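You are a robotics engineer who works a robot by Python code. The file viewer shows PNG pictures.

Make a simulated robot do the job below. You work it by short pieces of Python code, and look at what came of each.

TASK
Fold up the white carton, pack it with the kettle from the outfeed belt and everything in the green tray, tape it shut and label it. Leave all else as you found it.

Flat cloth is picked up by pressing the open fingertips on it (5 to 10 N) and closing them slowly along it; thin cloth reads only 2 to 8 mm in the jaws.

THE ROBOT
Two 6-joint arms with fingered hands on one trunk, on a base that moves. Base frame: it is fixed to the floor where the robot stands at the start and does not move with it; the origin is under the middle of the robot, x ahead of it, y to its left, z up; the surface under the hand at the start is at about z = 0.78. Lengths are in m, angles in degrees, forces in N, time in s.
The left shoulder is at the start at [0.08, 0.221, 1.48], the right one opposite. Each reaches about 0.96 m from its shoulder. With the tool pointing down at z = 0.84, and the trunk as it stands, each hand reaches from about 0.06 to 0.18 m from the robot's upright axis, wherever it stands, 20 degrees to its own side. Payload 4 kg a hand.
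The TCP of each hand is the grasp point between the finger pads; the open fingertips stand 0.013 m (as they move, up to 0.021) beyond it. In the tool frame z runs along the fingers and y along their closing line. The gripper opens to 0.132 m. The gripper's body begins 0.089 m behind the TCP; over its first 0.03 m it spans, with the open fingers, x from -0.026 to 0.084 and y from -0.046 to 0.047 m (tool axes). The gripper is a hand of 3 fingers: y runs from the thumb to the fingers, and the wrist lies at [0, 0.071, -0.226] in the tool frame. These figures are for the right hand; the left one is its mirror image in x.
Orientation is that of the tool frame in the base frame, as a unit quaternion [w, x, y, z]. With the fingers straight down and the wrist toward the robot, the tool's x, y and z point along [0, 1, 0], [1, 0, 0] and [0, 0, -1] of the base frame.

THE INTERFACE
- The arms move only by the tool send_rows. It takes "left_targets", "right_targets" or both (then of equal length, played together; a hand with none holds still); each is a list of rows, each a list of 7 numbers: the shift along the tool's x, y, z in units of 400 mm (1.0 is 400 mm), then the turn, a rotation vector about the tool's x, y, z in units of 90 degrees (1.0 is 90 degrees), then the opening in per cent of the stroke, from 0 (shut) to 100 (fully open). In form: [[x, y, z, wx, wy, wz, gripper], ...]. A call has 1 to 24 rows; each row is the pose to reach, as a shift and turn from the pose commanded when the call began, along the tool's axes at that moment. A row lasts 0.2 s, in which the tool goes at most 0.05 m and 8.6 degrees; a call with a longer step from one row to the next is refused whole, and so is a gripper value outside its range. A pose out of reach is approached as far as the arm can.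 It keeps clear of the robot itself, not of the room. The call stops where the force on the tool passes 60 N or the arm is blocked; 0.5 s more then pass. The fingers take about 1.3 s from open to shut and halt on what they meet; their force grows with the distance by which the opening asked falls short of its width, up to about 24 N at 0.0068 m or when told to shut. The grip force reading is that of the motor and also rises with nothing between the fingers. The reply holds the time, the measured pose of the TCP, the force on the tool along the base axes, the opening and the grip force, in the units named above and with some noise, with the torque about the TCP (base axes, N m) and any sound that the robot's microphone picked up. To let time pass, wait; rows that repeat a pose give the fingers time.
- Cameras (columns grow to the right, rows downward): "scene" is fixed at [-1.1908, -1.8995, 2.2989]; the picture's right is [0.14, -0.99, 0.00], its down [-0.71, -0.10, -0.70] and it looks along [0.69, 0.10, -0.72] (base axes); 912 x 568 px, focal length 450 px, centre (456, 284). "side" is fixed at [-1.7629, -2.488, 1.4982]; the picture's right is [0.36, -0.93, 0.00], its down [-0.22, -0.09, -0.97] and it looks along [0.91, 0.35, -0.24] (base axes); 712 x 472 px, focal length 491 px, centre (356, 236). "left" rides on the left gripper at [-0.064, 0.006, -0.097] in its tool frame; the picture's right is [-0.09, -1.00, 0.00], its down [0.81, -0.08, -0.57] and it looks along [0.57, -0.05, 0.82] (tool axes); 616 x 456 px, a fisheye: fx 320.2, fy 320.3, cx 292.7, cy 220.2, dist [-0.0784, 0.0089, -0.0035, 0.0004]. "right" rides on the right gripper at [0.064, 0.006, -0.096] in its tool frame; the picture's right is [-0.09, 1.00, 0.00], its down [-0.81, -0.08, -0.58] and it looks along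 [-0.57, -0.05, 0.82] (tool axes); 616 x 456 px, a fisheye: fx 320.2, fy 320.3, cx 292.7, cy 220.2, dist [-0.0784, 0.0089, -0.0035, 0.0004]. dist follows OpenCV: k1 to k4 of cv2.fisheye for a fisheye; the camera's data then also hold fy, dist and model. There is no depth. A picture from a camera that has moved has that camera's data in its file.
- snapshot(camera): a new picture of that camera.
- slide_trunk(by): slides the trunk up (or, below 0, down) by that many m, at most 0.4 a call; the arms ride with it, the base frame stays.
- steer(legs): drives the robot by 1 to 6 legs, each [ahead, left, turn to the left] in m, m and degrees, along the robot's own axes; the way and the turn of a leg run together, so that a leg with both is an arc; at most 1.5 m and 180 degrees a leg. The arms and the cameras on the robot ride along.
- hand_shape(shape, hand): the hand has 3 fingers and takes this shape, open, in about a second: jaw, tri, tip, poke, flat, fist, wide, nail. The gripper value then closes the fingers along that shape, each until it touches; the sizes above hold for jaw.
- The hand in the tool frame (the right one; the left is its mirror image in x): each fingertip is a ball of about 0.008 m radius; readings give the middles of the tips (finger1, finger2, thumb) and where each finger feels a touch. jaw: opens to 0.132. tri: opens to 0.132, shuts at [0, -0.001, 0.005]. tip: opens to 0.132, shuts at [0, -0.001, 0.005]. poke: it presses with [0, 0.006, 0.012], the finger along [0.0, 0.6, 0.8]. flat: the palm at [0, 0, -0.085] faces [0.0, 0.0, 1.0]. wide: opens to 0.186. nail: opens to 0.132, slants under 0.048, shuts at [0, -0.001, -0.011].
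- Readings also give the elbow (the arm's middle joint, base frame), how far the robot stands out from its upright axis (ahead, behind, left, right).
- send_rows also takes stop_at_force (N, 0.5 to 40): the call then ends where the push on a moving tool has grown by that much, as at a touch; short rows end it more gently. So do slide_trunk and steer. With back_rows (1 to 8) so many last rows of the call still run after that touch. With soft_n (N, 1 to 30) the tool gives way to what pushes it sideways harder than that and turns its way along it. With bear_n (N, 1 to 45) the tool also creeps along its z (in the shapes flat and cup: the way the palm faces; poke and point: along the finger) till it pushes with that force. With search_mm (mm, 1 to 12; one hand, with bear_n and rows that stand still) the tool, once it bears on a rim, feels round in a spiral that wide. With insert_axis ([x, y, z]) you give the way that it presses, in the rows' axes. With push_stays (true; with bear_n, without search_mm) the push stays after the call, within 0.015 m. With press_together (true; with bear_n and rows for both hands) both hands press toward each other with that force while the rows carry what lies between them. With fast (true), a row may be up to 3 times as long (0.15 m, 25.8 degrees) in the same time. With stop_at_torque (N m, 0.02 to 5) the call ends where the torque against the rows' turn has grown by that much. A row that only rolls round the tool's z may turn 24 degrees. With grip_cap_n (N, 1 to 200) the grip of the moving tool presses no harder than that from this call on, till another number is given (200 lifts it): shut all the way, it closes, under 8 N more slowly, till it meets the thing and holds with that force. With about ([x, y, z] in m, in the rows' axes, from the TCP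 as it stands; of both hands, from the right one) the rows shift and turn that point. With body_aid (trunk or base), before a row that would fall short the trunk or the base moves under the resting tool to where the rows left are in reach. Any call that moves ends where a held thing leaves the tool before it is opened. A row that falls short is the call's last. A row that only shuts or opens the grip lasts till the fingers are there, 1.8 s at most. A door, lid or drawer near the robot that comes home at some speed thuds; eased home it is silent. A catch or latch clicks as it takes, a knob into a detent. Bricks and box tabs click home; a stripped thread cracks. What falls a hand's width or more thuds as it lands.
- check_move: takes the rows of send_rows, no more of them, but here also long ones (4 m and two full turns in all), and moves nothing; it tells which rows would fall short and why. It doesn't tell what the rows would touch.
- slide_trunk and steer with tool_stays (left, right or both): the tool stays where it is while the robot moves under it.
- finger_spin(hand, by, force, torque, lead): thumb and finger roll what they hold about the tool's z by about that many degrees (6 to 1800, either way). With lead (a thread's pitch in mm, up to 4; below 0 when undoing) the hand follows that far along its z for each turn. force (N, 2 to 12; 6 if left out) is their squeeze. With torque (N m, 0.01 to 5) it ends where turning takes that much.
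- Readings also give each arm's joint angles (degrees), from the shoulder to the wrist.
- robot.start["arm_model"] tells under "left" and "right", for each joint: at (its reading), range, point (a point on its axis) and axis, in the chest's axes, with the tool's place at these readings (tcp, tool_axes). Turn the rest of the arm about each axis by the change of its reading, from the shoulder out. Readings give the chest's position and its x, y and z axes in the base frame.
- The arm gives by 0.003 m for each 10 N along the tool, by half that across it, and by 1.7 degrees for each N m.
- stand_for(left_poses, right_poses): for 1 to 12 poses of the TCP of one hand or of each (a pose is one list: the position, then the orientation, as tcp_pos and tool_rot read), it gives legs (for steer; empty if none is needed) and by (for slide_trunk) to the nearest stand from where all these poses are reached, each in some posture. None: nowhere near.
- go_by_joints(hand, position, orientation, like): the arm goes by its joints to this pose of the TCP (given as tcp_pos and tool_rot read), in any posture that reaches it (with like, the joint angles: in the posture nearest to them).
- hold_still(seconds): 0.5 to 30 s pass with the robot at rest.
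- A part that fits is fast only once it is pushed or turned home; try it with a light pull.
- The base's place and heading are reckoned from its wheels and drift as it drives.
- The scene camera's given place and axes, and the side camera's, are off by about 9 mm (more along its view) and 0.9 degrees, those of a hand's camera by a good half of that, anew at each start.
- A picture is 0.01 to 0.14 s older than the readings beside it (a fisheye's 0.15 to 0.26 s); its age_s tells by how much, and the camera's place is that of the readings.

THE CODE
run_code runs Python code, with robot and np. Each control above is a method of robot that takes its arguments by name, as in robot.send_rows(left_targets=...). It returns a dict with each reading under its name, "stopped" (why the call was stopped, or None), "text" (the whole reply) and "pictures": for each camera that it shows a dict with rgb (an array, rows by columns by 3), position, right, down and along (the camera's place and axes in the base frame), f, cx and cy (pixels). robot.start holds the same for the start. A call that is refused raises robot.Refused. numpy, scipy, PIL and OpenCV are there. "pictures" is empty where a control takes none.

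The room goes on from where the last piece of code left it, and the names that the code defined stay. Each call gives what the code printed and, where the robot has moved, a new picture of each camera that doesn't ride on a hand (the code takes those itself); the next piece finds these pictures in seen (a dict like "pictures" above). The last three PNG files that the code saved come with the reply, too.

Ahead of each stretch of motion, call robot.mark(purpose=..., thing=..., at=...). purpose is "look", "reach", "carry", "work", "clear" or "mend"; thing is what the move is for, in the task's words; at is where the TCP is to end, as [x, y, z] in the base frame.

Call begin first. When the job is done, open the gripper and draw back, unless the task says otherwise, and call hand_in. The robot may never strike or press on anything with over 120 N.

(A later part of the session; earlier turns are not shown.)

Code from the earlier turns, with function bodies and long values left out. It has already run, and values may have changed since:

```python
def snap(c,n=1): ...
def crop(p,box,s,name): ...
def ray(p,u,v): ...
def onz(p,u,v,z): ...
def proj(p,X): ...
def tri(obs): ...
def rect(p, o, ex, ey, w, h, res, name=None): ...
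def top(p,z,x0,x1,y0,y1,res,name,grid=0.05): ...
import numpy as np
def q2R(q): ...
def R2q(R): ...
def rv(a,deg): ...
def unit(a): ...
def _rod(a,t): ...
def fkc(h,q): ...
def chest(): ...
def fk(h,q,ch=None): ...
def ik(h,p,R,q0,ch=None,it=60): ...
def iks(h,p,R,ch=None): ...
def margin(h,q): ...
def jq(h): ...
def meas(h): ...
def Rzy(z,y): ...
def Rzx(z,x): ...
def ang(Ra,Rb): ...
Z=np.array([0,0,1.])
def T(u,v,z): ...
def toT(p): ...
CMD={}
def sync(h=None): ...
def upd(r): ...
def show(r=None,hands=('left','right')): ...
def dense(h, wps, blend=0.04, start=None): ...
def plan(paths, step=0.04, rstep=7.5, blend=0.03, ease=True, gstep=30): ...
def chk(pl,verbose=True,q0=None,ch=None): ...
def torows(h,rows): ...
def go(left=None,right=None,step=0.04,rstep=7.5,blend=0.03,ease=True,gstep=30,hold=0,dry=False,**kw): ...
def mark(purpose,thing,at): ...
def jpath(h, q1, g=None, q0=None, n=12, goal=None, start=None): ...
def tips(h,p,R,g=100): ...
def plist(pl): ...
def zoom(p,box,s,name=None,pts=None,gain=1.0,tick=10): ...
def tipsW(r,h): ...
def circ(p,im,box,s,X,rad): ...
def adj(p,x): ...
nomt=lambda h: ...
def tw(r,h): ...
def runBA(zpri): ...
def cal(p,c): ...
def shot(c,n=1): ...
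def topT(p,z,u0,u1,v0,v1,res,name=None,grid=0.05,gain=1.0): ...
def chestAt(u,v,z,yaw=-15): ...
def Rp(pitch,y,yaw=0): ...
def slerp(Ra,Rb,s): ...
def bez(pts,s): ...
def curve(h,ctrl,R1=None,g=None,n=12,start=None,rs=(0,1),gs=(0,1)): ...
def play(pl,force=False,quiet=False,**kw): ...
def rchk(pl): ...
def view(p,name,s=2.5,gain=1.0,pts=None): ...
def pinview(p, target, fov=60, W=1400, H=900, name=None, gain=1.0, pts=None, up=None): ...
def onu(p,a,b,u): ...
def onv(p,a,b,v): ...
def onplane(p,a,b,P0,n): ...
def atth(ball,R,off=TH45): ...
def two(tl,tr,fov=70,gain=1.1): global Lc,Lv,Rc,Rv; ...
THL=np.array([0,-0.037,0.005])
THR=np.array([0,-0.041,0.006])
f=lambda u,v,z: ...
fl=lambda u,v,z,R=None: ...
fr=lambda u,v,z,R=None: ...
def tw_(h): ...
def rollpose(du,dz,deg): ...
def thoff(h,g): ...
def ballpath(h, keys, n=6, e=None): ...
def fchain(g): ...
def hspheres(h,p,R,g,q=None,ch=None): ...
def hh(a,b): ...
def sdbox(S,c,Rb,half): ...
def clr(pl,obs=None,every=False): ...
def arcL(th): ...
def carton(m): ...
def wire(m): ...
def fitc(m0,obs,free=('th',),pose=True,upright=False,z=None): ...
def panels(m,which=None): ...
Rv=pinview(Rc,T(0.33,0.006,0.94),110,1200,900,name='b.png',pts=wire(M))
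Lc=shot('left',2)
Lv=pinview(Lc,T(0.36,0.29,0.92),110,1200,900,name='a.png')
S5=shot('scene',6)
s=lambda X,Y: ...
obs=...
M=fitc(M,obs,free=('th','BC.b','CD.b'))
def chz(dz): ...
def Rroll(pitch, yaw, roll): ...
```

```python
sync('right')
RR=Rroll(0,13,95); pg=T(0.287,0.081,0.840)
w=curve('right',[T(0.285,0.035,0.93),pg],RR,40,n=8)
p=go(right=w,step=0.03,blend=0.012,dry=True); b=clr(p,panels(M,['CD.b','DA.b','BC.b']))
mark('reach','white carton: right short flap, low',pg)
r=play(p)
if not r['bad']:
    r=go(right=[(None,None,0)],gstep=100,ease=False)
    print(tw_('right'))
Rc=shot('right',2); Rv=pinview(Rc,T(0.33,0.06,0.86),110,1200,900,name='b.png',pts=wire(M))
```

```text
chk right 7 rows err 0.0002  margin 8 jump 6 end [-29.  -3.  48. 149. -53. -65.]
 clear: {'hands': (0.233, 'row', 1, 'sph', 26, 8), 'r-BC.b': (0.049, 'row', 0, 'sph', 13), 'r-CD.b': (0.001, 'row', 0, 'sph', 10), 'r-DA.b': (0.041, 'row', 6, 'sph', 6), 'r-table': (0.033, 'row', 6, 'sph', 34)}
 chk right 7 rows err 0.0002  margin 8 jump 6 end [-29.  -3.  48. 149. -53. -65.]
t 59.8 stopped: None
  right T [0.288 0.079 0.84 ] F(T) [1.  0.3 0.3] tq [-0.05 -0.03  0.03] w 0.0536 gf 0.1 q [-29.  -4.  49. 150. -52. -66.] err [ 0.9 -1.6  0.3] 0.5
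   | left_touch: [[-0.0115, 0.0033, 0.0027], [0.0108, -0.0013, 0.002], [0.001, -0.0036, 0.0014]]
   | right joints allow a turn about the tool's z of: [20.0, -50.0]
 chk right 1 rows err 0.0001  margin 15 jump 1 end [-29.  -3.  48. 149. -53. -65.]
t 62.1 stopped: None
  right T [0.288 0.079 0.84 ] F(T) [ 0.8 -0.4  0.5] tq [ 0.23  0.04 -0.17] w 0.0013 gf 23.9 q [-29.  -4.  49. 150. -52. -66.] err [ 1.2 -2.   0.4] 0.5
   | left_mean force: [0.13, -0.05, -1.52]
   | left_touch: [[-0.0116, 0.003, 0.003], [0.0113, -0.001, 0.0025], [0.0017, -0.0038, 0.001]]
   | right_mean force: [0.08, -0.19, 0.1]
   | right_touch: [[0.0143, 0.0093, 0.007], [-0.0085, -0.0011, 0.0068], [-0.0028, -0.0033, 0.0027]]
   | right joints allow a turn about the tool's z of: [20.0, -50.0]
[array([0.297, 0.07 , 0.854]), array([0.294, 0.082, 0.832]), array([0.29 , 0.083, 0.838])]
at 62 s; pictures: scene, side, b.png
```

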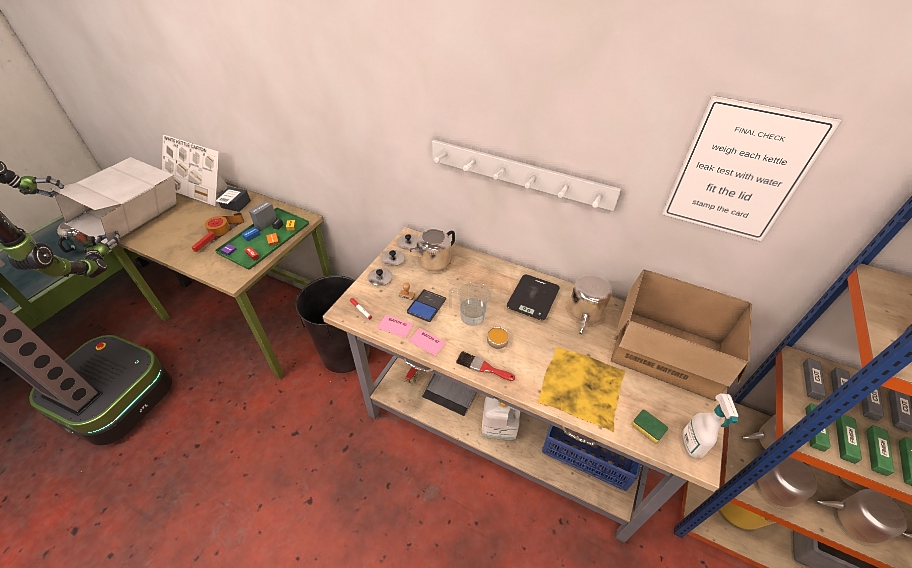

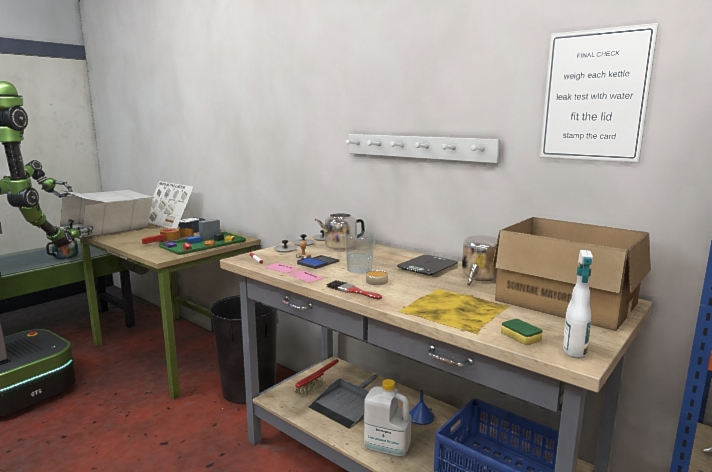

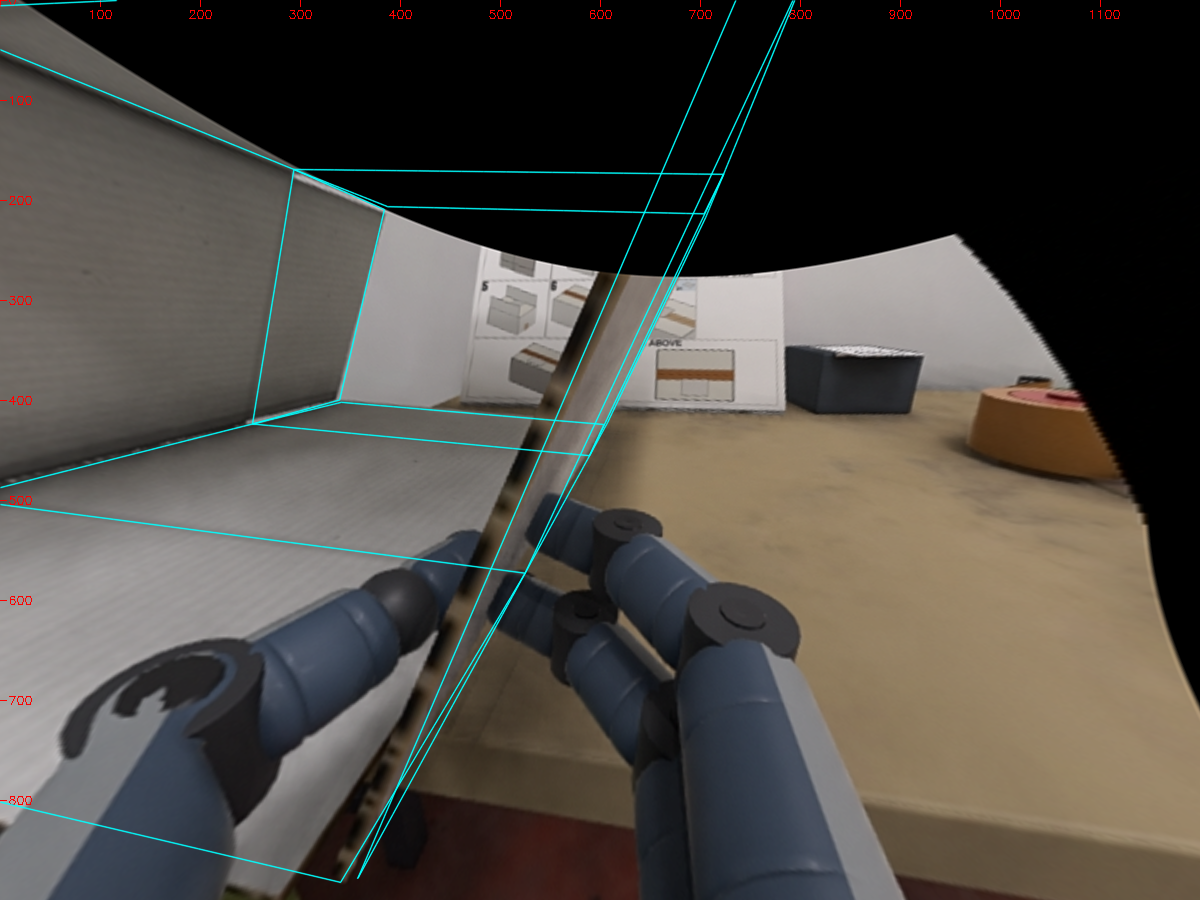

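```python
pl0,Rl0=CMD['left']; pr0,Rr0=CMD['right']
def Pr(th,bend):
    t=np.radians(th); return T(0.288+0.015*min(1,(th-68)/22),0.331+0.229*np.cos(t)-0.329-0.052*np.cos(t)-bend,0.787+0.052*np.sin(t))
wl=[];wr=[]
for th in np.linspace(68,112,9)[1:]:
    f=(th-68)/44
    wr.append((Pr(th,0.014*min(1,2*f))+(pr0-Pr(68,0))*(1-f),Rroll(0,13-8*f,95-30*f),0))
    wl.append((pl0-Z*(0.229*(1-np.sin(np.radians(max(th,90))))),Rl0,0))
mark('work','white carton: bend the corners past square',wr[-1][0])
r=go(left=wl,right=wr,step=0.016,blend=0.004,hold=3)
Lc=shot('left',2); Lv=pinview(Lc,T(0.36,0.25,0.92),110,1200,900,name='a.png')
Rc=shot('right',2); Rv=pinview(Rc,T(0.33,-0.05,0.86),110,1200,900,name='b.png')
S5=shot('scene',6); zoom(S5,(40,125,240,285),7,'c.png',tick=20);
```

```text
chk left 15 rows err 0.0001  margin 16 jump 1 end [ 26.  -7. 114.  26. -96. -62.]
 chk right 15 rows err 0.0002  margin 16 jump 4 end [  4. -12.  64. 106. -46. -58.]
t 65.3 stopped: None
  left T [0.311 0.315 1.02 ] F(T) [ 0.3 -6.1 -3.2] tq [-0.06 -0.04 -0.02] w 0.0108 gf 23.9 q [ 26.  -7. 115.  26. -96. -63.] err [-0.3  0.6 -1.2] 0.1
  right T [ 0.304 -0.077  0.839] F(T) [0.8 7.8 8.6] tq [-0.07  0.01  0.05] w 0.0014 gf 23.5 q [  3. -13.  66. 106. -45. -58.] err [1.3 1.1 4.2] 0.5
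   | left_mean force: [-2.17, -4.66, -2.89]
   | left_touch: [[-0.0119, 0.0031, 0.0037], [0.0111, -0.0011, 0.002], [0.0001, -0.0029, 0.0008]]
   | right_mean force: [2.6, 7.81, 9.15]
   | right_touch: [[0.0121, 0.003, 0.0041], [-0.0114, 0.0003, 0.0031], [-0.0009, -0.0017, 0.0044]]
   | left joints allow a turn about the tool's z of: [90.0, -40.0]
   | right joints allow a turn about the tool's z of: [70.0, -40.0]
at 65 s; pictures: scene, side, a.png, b.png, c.png
```

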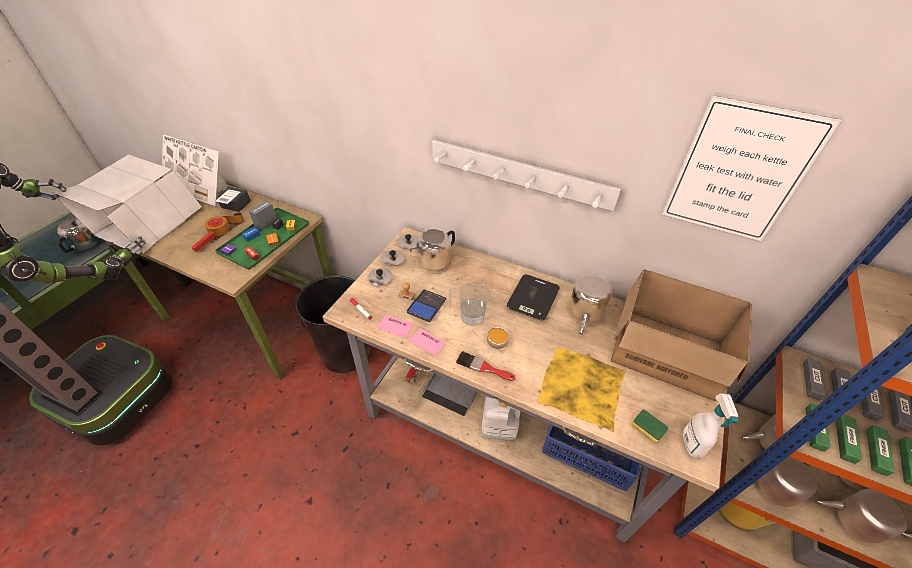

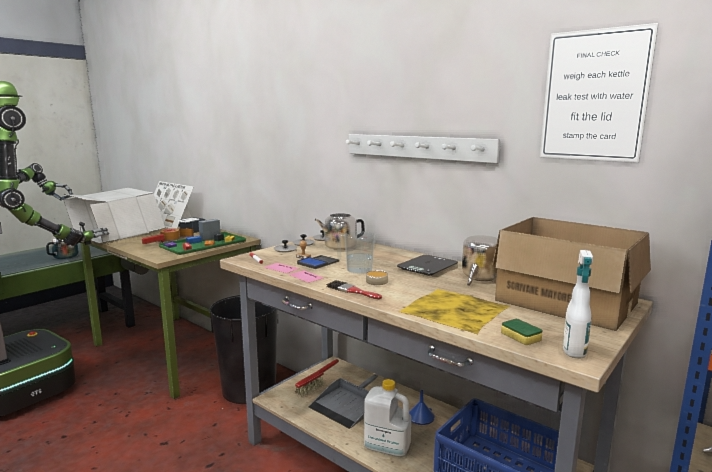

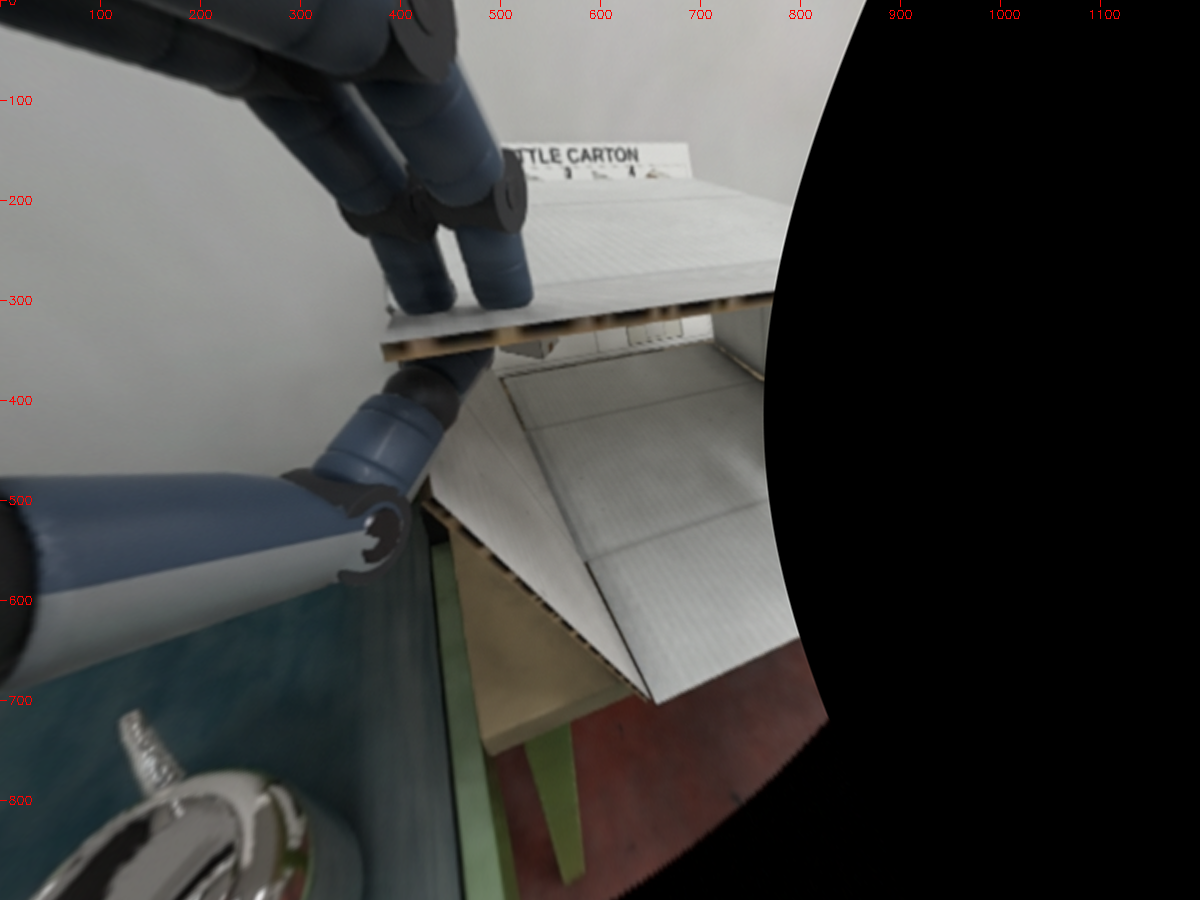

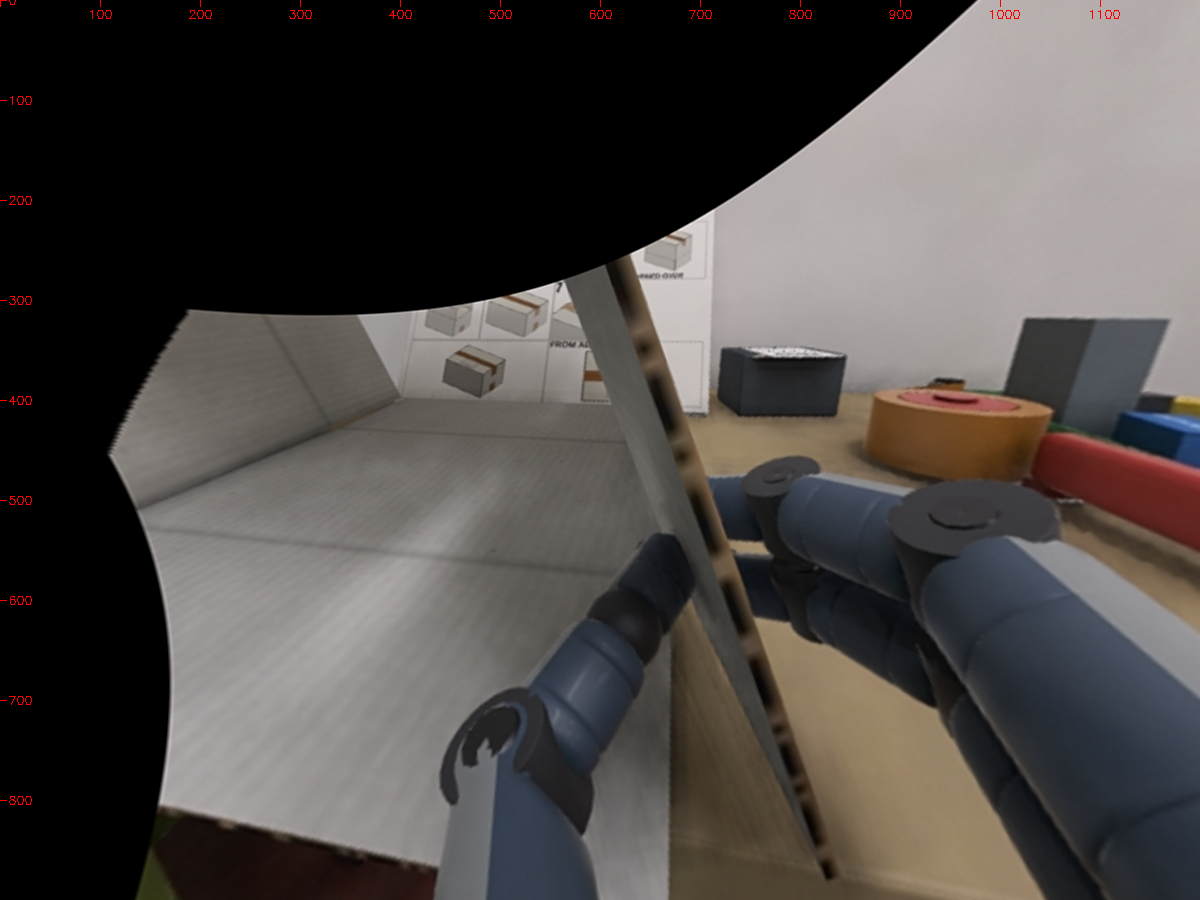

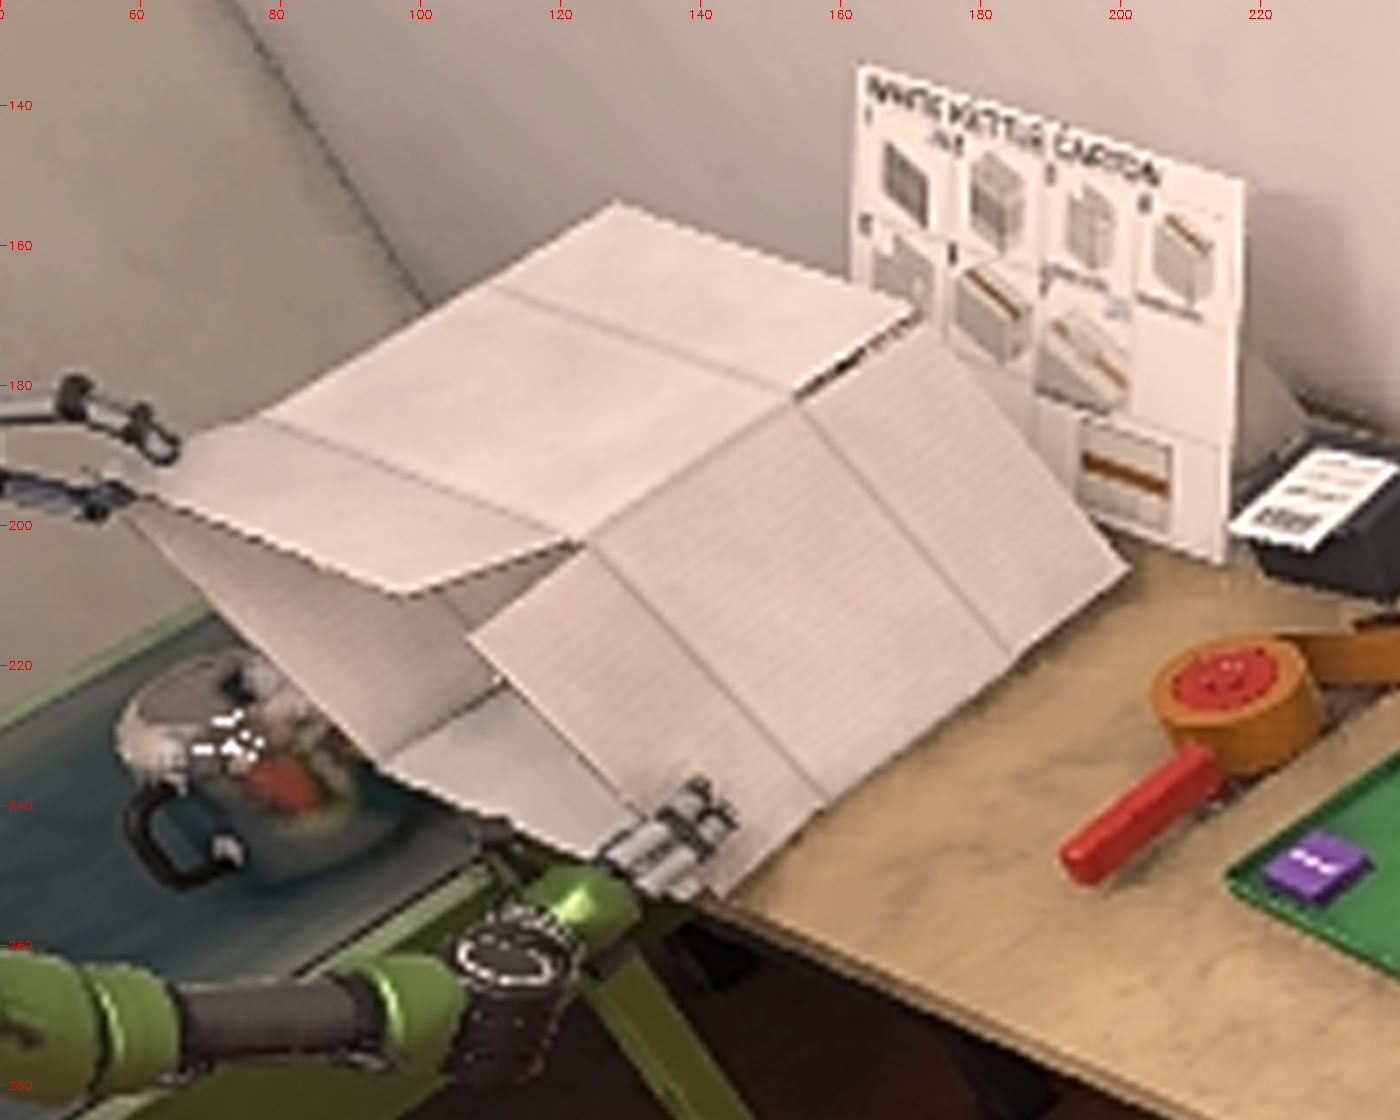

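```python
obs=[(S5,'CD.b.C',*s(468,637)),(S5,'C.b',*s(590,541)),(S5,'D.b',*s(826,806)),(S5,'C.t',*s(797,398)),(S5,'D.t',*s(1018,662)),(S5,'CD.t.C',*s(922,320)),(S5,'CD.t.D',*s(1130,568)),(S5,'BC.t.B',*s(618,202)),(S5,'B.b',*s(255,418)),(S5,'DA.b.A',*s(382,768)),(S5,'BC.b.C',*s(403,594)),(S5,'A.b',*s(499,680)),(S5,'CD.b.D',*s(718,898)),
(Rv,'CD.b.D',828,876),(Rv,'DA.b.A',160,808),(Rv,'A.t',333,428),(Rv,'DA.t.A',402,398),
(Lv,'DA.b.A',656,704),(Lv,'A.b',587,563),(Lv,'DA.t.A',504,378),(Lv,'DA.t.D',712,341),(Lv,'BC.b.B',383,352)]
M['th']=108;M['c']=T(0.47,0.13,0.89)
M=fitc(M,obs,free=('th','BC.b','CD.b'))
for k,X in carton(M).items():
    if len(k)==3: print(k,toT(X),end=' | ')
```

```text
fit c [0.472 0.122 0.895] e1 [0.042 0.999 0.008] a [ 0.997 -0.042  0.058] {'th': np.float64(112.0), 'BC.b': np.float64(-18.8), 'CD.b': np.float64(-16.0)} res [ 0.9  1.2  0.3  0.4  0.8  0.6  0.1  1.6  0.9  0.8  0.4  2.6  0.2  0.4 41.8  0.7  0.3  0.3  1.1  0.8  0.4  0.2]
A.b [0.394 0.248 0.785] | B.b [0.385 0.332 0.998] | C.b [0.371 0.003 0.995] | D.b [ 0.38  -0.081  0.782] | A.t [0.573 0.24  0.795] | B.t [0.564 0.324 1.008] | C.t [ 0.55  -0.004  1.005] | D.t [ 0.559 -0.089  0.793] |
at 65 s; pictures: none, as the robot has not moved
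```

```python
pl0,Rl0=CMD['left']; pr0,Rr0=CMD['right']; wl=[];wr=[]
for th in np.linspace(112,90,5)[1:]:
    f=(112-th)/22; t=np.radians(th)
    wl.append((pl0+T(-0.004*f,-0.229*(np.cos(t)-np.cos(np.radians(112)))-0.003*f,0.229*(np.sin(t)-np.sin(np.radians(112)))-0.004*f),Rl0,0))
    wr.append((pr0+T(0,(0.018-0.0195)*f,0.007*f),Rroll(0,5-5*f,65+25*f),0))
r=go(left=wl,right=wr,step=0.02,blend=0.004,hold=4)
Lc=shot('left',2); Lv=pinview(Lc,T(0.36,0.2,0.92),110,1200,900,name='a.png')
Rc=shot('right',2); Rv=pinview(Rc,T(0.33,-0.05,0.86),110,1200,900,name='b.png')
S5=shot('scene',6); zoom(S5,(40,125,240,285),7,'c.png',tick=20);
```

```text
chk left 11 rows err 0.0001  margin 19 jump 3 end [ 11. -11. 120.  22. -92. -49.]
 chk right 11 rows err 0.0001  margin 35 jump 4 end [  0.  -9.  56. 129. -56. -56.]
t 67.6 stopped: None
  left T [0.308 0.228 1.035] F(T) [-1.3 -0.2  6. ] tq [ 0.08  0.22 -0.09] w 0.0108 gf 24.4 q [ 11. -11. 121.  22. -92. -49.] err [0.8 2.1 1. ] 0.6
  right T [ 0.303 -0.084  0.842] F(T) [ 0.5 -0.3 -1.5] tq [-0.07  0.02 -0.05] w 0.0014 gf 24.2 q [  1. -10.  58. 129. -56. -55.] err [-0.3 -4.3  0.2] 0.3
   | left_mean force: [-1.02, -0.12, 6.02]
   | left_touch: [[-0.0123, 0.0034, 0.0042], [0.0109, -0.0007, 0.0033], [0.001, -0.0028, -0.0001]]
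   | right_mean force: [-0.19, -1.18, -0.94]
   | right_touch: [[0.0118, 0.0009, 0.0037], [-0.011, 0.0019, 0.0047], [-0.0001, -0.002, 0.0026]]
   | left joints allow a turn about the tool's z of: [90.0, -240.0]
   | right joints allow a turn about the tool's z of: [50.0, -60.0]
at 68 s; pictures: scene, side, a.png, b.png, c.png
```

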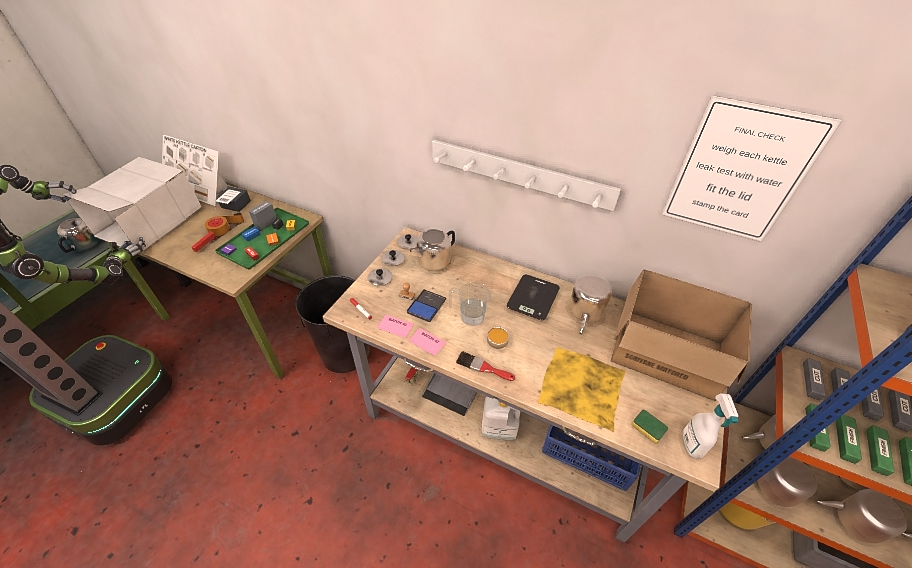

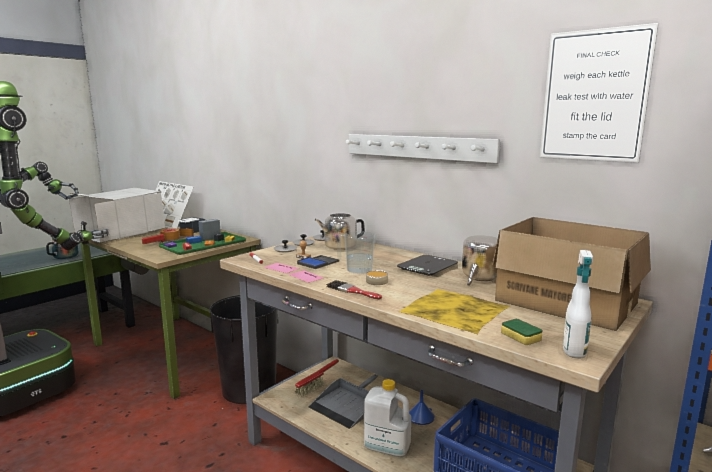

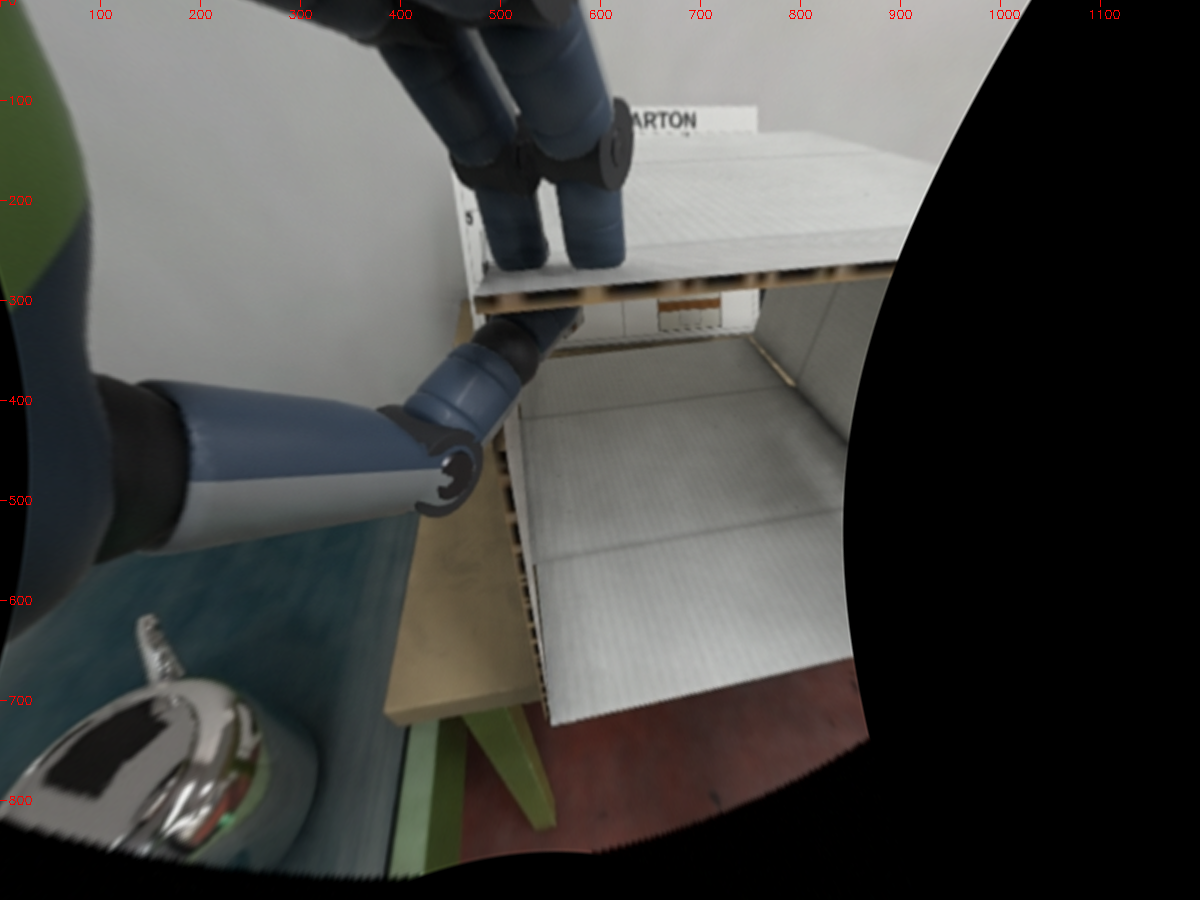

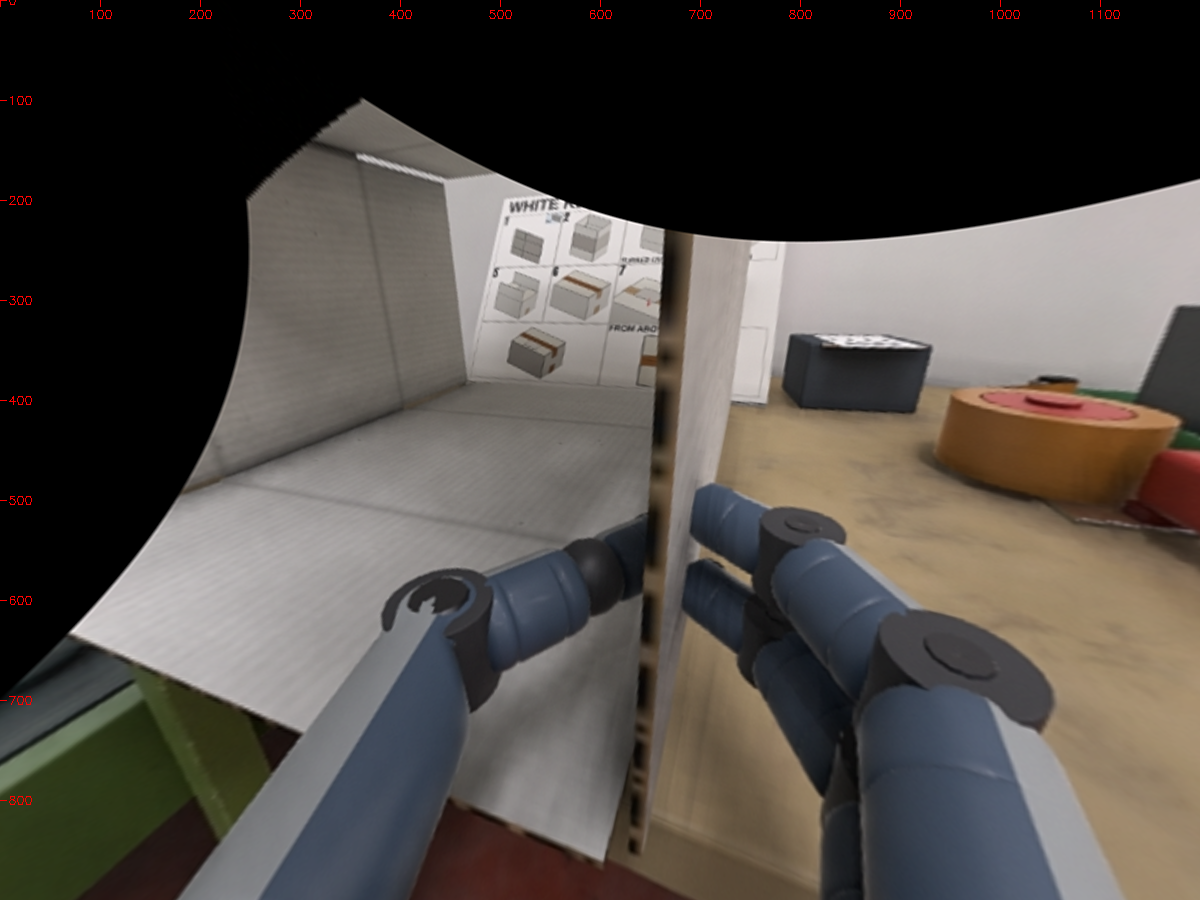

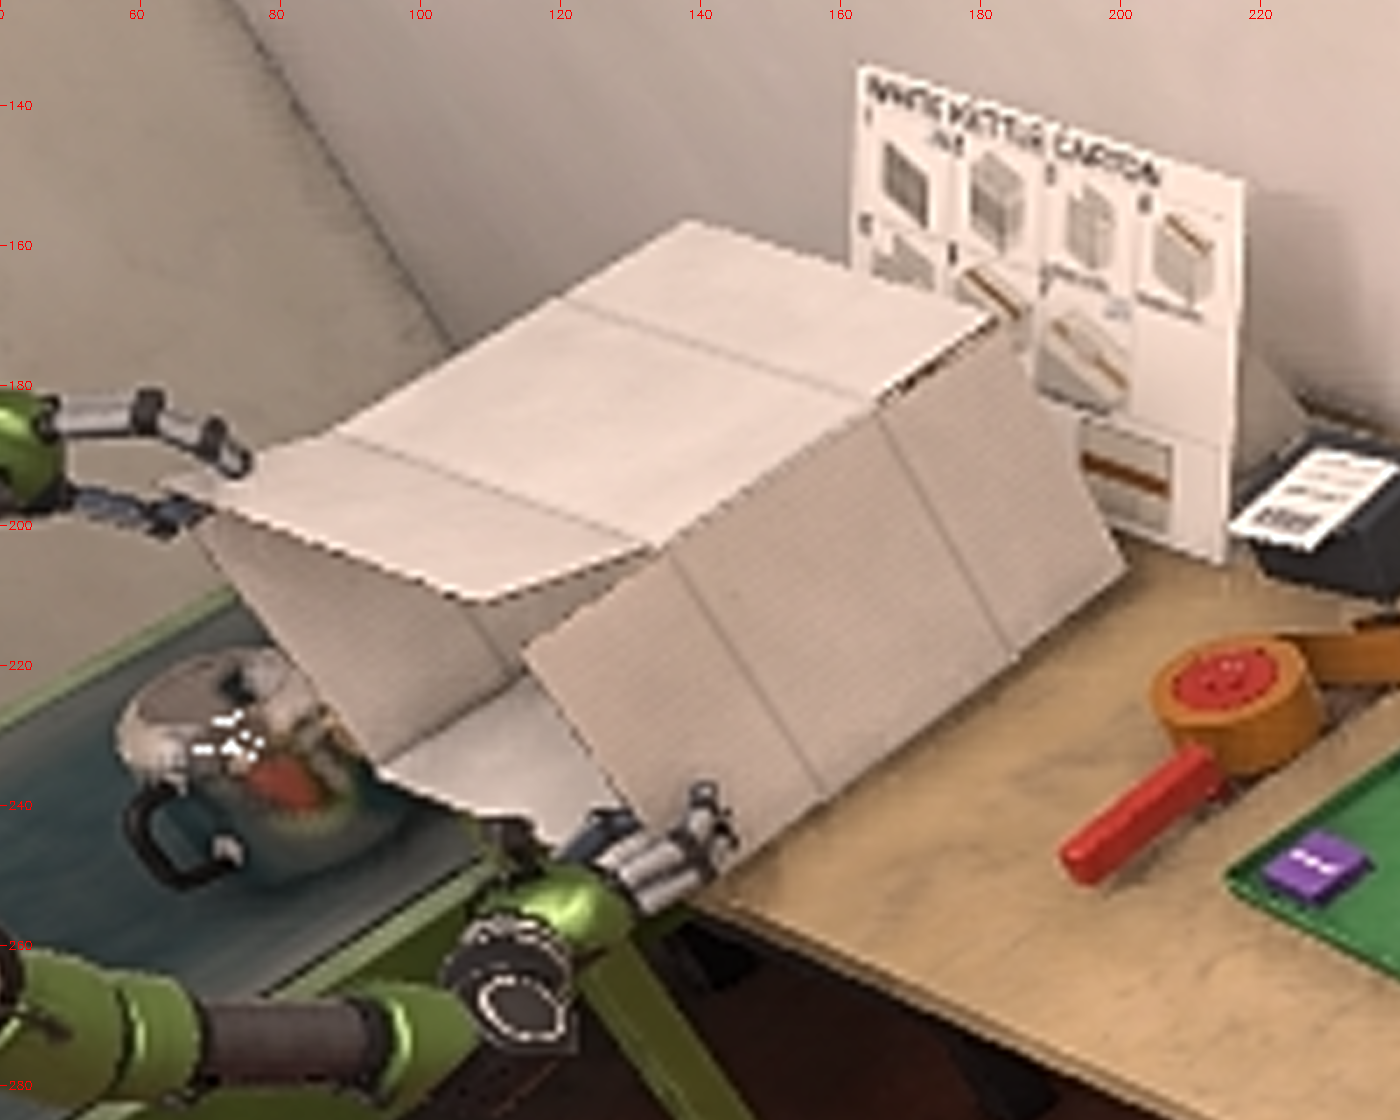

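```python
obs=[(S5,'CD.b.C',*s(524,651)),(S5,'C.b',*s(665,548)),(S5,'D.b',*s(826,803)),(S5,'C.t',*s(876,408)),(S5,'D.t',*s(1018,660)),(S5,'CD.t.C',*s(1000,322)),(S5,'CD.t.D',*s(1128,567)),(S5,'BC.t.B',*s(692,220)),(S5,'B.b',*s(328,432)),(S5,'DA.b.A',*s(378,770)),(S5,'BC.b.C',*s(478,603)),
(Rv,'CD.b.D',634,852),(Rv,'DA.b.D',604,861),(Rv,'A.t',406,407),(Rv,'DA.t.A',468,381),(Rv,'B.t',357,156),(Rv,'BC.t.B',444,179),(Rv,'A.b',222,478),
(Lv,'DA.b.A',552,725),(Lv,'A.b',536,563),(Lv,'D.t',794,385),(Lv,'DA.t.D',750,337),(Lv,'BC.b.B',475,305)]
M['th']=90;M['c']=T(0.47,0.085,0.9)
M=fitc(M,obs,free=('th','BC.b','CD.b'))
Pc=carton(M)
for k,X in Pc.items():
    if '.b' in k: print(k,toT(X),end=' | ')
bL=meas('left')[0]+meas('left')[1]@np.array([0,-0.0085,0.0045])
def thoff(h,g):
    a={'right':THR,'left':THL}[h]
    return np.array([0,np.interp(g,[0,45,100],[-0.0095,a[1],-0.0755]),0.005])
sync('left')
wl=ballpath('left',[(bL+T(0,0,0.002),Rp(22,Z,-22),25),(bL+T(0,-0.003,0.0),Rp(18,Z,0),45),(bL+T(-0.002,-0.008,-0.04),Rp(8,Z,0),45)],n=3)
p=go(left=wl,step=0.02,rstep=7,blend=0.004,dry=True); b=clr(p,panels(M,['AB.b']),every=True); print(toT(wl[-1][0]))
```

```text
fit c [0.471 0.079 0.903] e1 [ 0.037  0.999 -0.012] a [ 0.999 -0.036  0.039] {'th': np.float64(88.3), 'BC.b': np.float64(-17.2), 'CD.b': np.float64(-0.6)} res [1.3 0.8 0.8 0.3 0.9 0.9 0.1 0.9 0.8 0.6 0.8 0.9 1.3 0.4 0.6 0.8 0.5 0.3 0.9 1.1 0.7 0.9 0.2]
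A.b [0.392 0.248 0.784] | B.b [0.383 0.245 1.012] | C.b [ 0.371 -0.084  1.016] | D.b [ 0.38  -0.08   0.788] | AB.b.A [0.278 0.252 0.782] | AB.b.B [0.269 0.249 1.005] | BC.b.B [0.273 0.246 1.042] | BC.b.C [ 0.261 -0.077  1.046] | CD.b.C [ 0.257 -0.081  1.009] | CD.b.D [ 0.266 -0.078  0.786] | DA.b.D [ 0.266 -0.073  0.783] | DA.b.A [0.278 0.249 0.779] |  chk left 10 rows err 0.0000  margin 18 jump 11 end [-18. -24. 120. -14. -57.  21.]
0 {'hands': (np.float64(0.305), 48, 48), 'l-AB.b': (np.float64(-0.001), 8), 'l-table': (np.float64(0.221), 8)}
1 {'hands': (np.float64(0.305), 48, 48), 'l-AB.b': (np.float64(-0.002), 8), 'l-table': (np.float64(0.223), 8)}
2 {'hands': (np.float64(0.306), 42, 42), 'l-AB.b': (np.float64(-0.001), 8), 'l-table': (np.float64(0.225), 8)}
3 {'hands': (np.float64(0.297), 42, 42), 'l-AB.b': (np.float64(0.002), 8), 'l-table': (np.float64(0.226), 8)}
4 {'hands': (np.float64(0.287), 42, 42), 'l-AB.b': (np.float64(0.004), 8), 'l-table': (np.float64(0.226), 8)}
5 {'hands': (np.float64(0.278), 42, 42), 'l-AB.b': (np.float64(0.008), 8), 'l-table': (np.float64(0.225), 8)}
6 {'hands': (np.float64(0.27), 42, 42), 'l-AB.b': (np.float64(0.013), 8), 'l-table': (np.float64(0.223), 8)}
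7 {'hands': (np.float64(0.253), 42, 42), 'l-AB.b': (np.float64(0.014), 7), 'l-table': (np.float64(0.203), 8)}
8 {'hands': (np.float64(0.238), 42, 42), 'l-AB.b': (np.float64(0.016), 7), 'l-table': (np.float64(0.183), 8)}
9 {'hands': (np.float64(0.233), 42, 42), 'l-AB.b': (np.float64(0.017), 7), 'l-table': (np.float64(0.176), 8)}
 clear: {'hands': (0.233, 'row', 9, 'sph', 42, 42), 'l-AB.b': (-0.002, 'row', 1, 'sph', 8), 'l-table': (0.176, 'row', 9, 'sph', 8)}
[0.307 0.219 1.023]
at 68 s; pictures: none, as the robot has not moved
```

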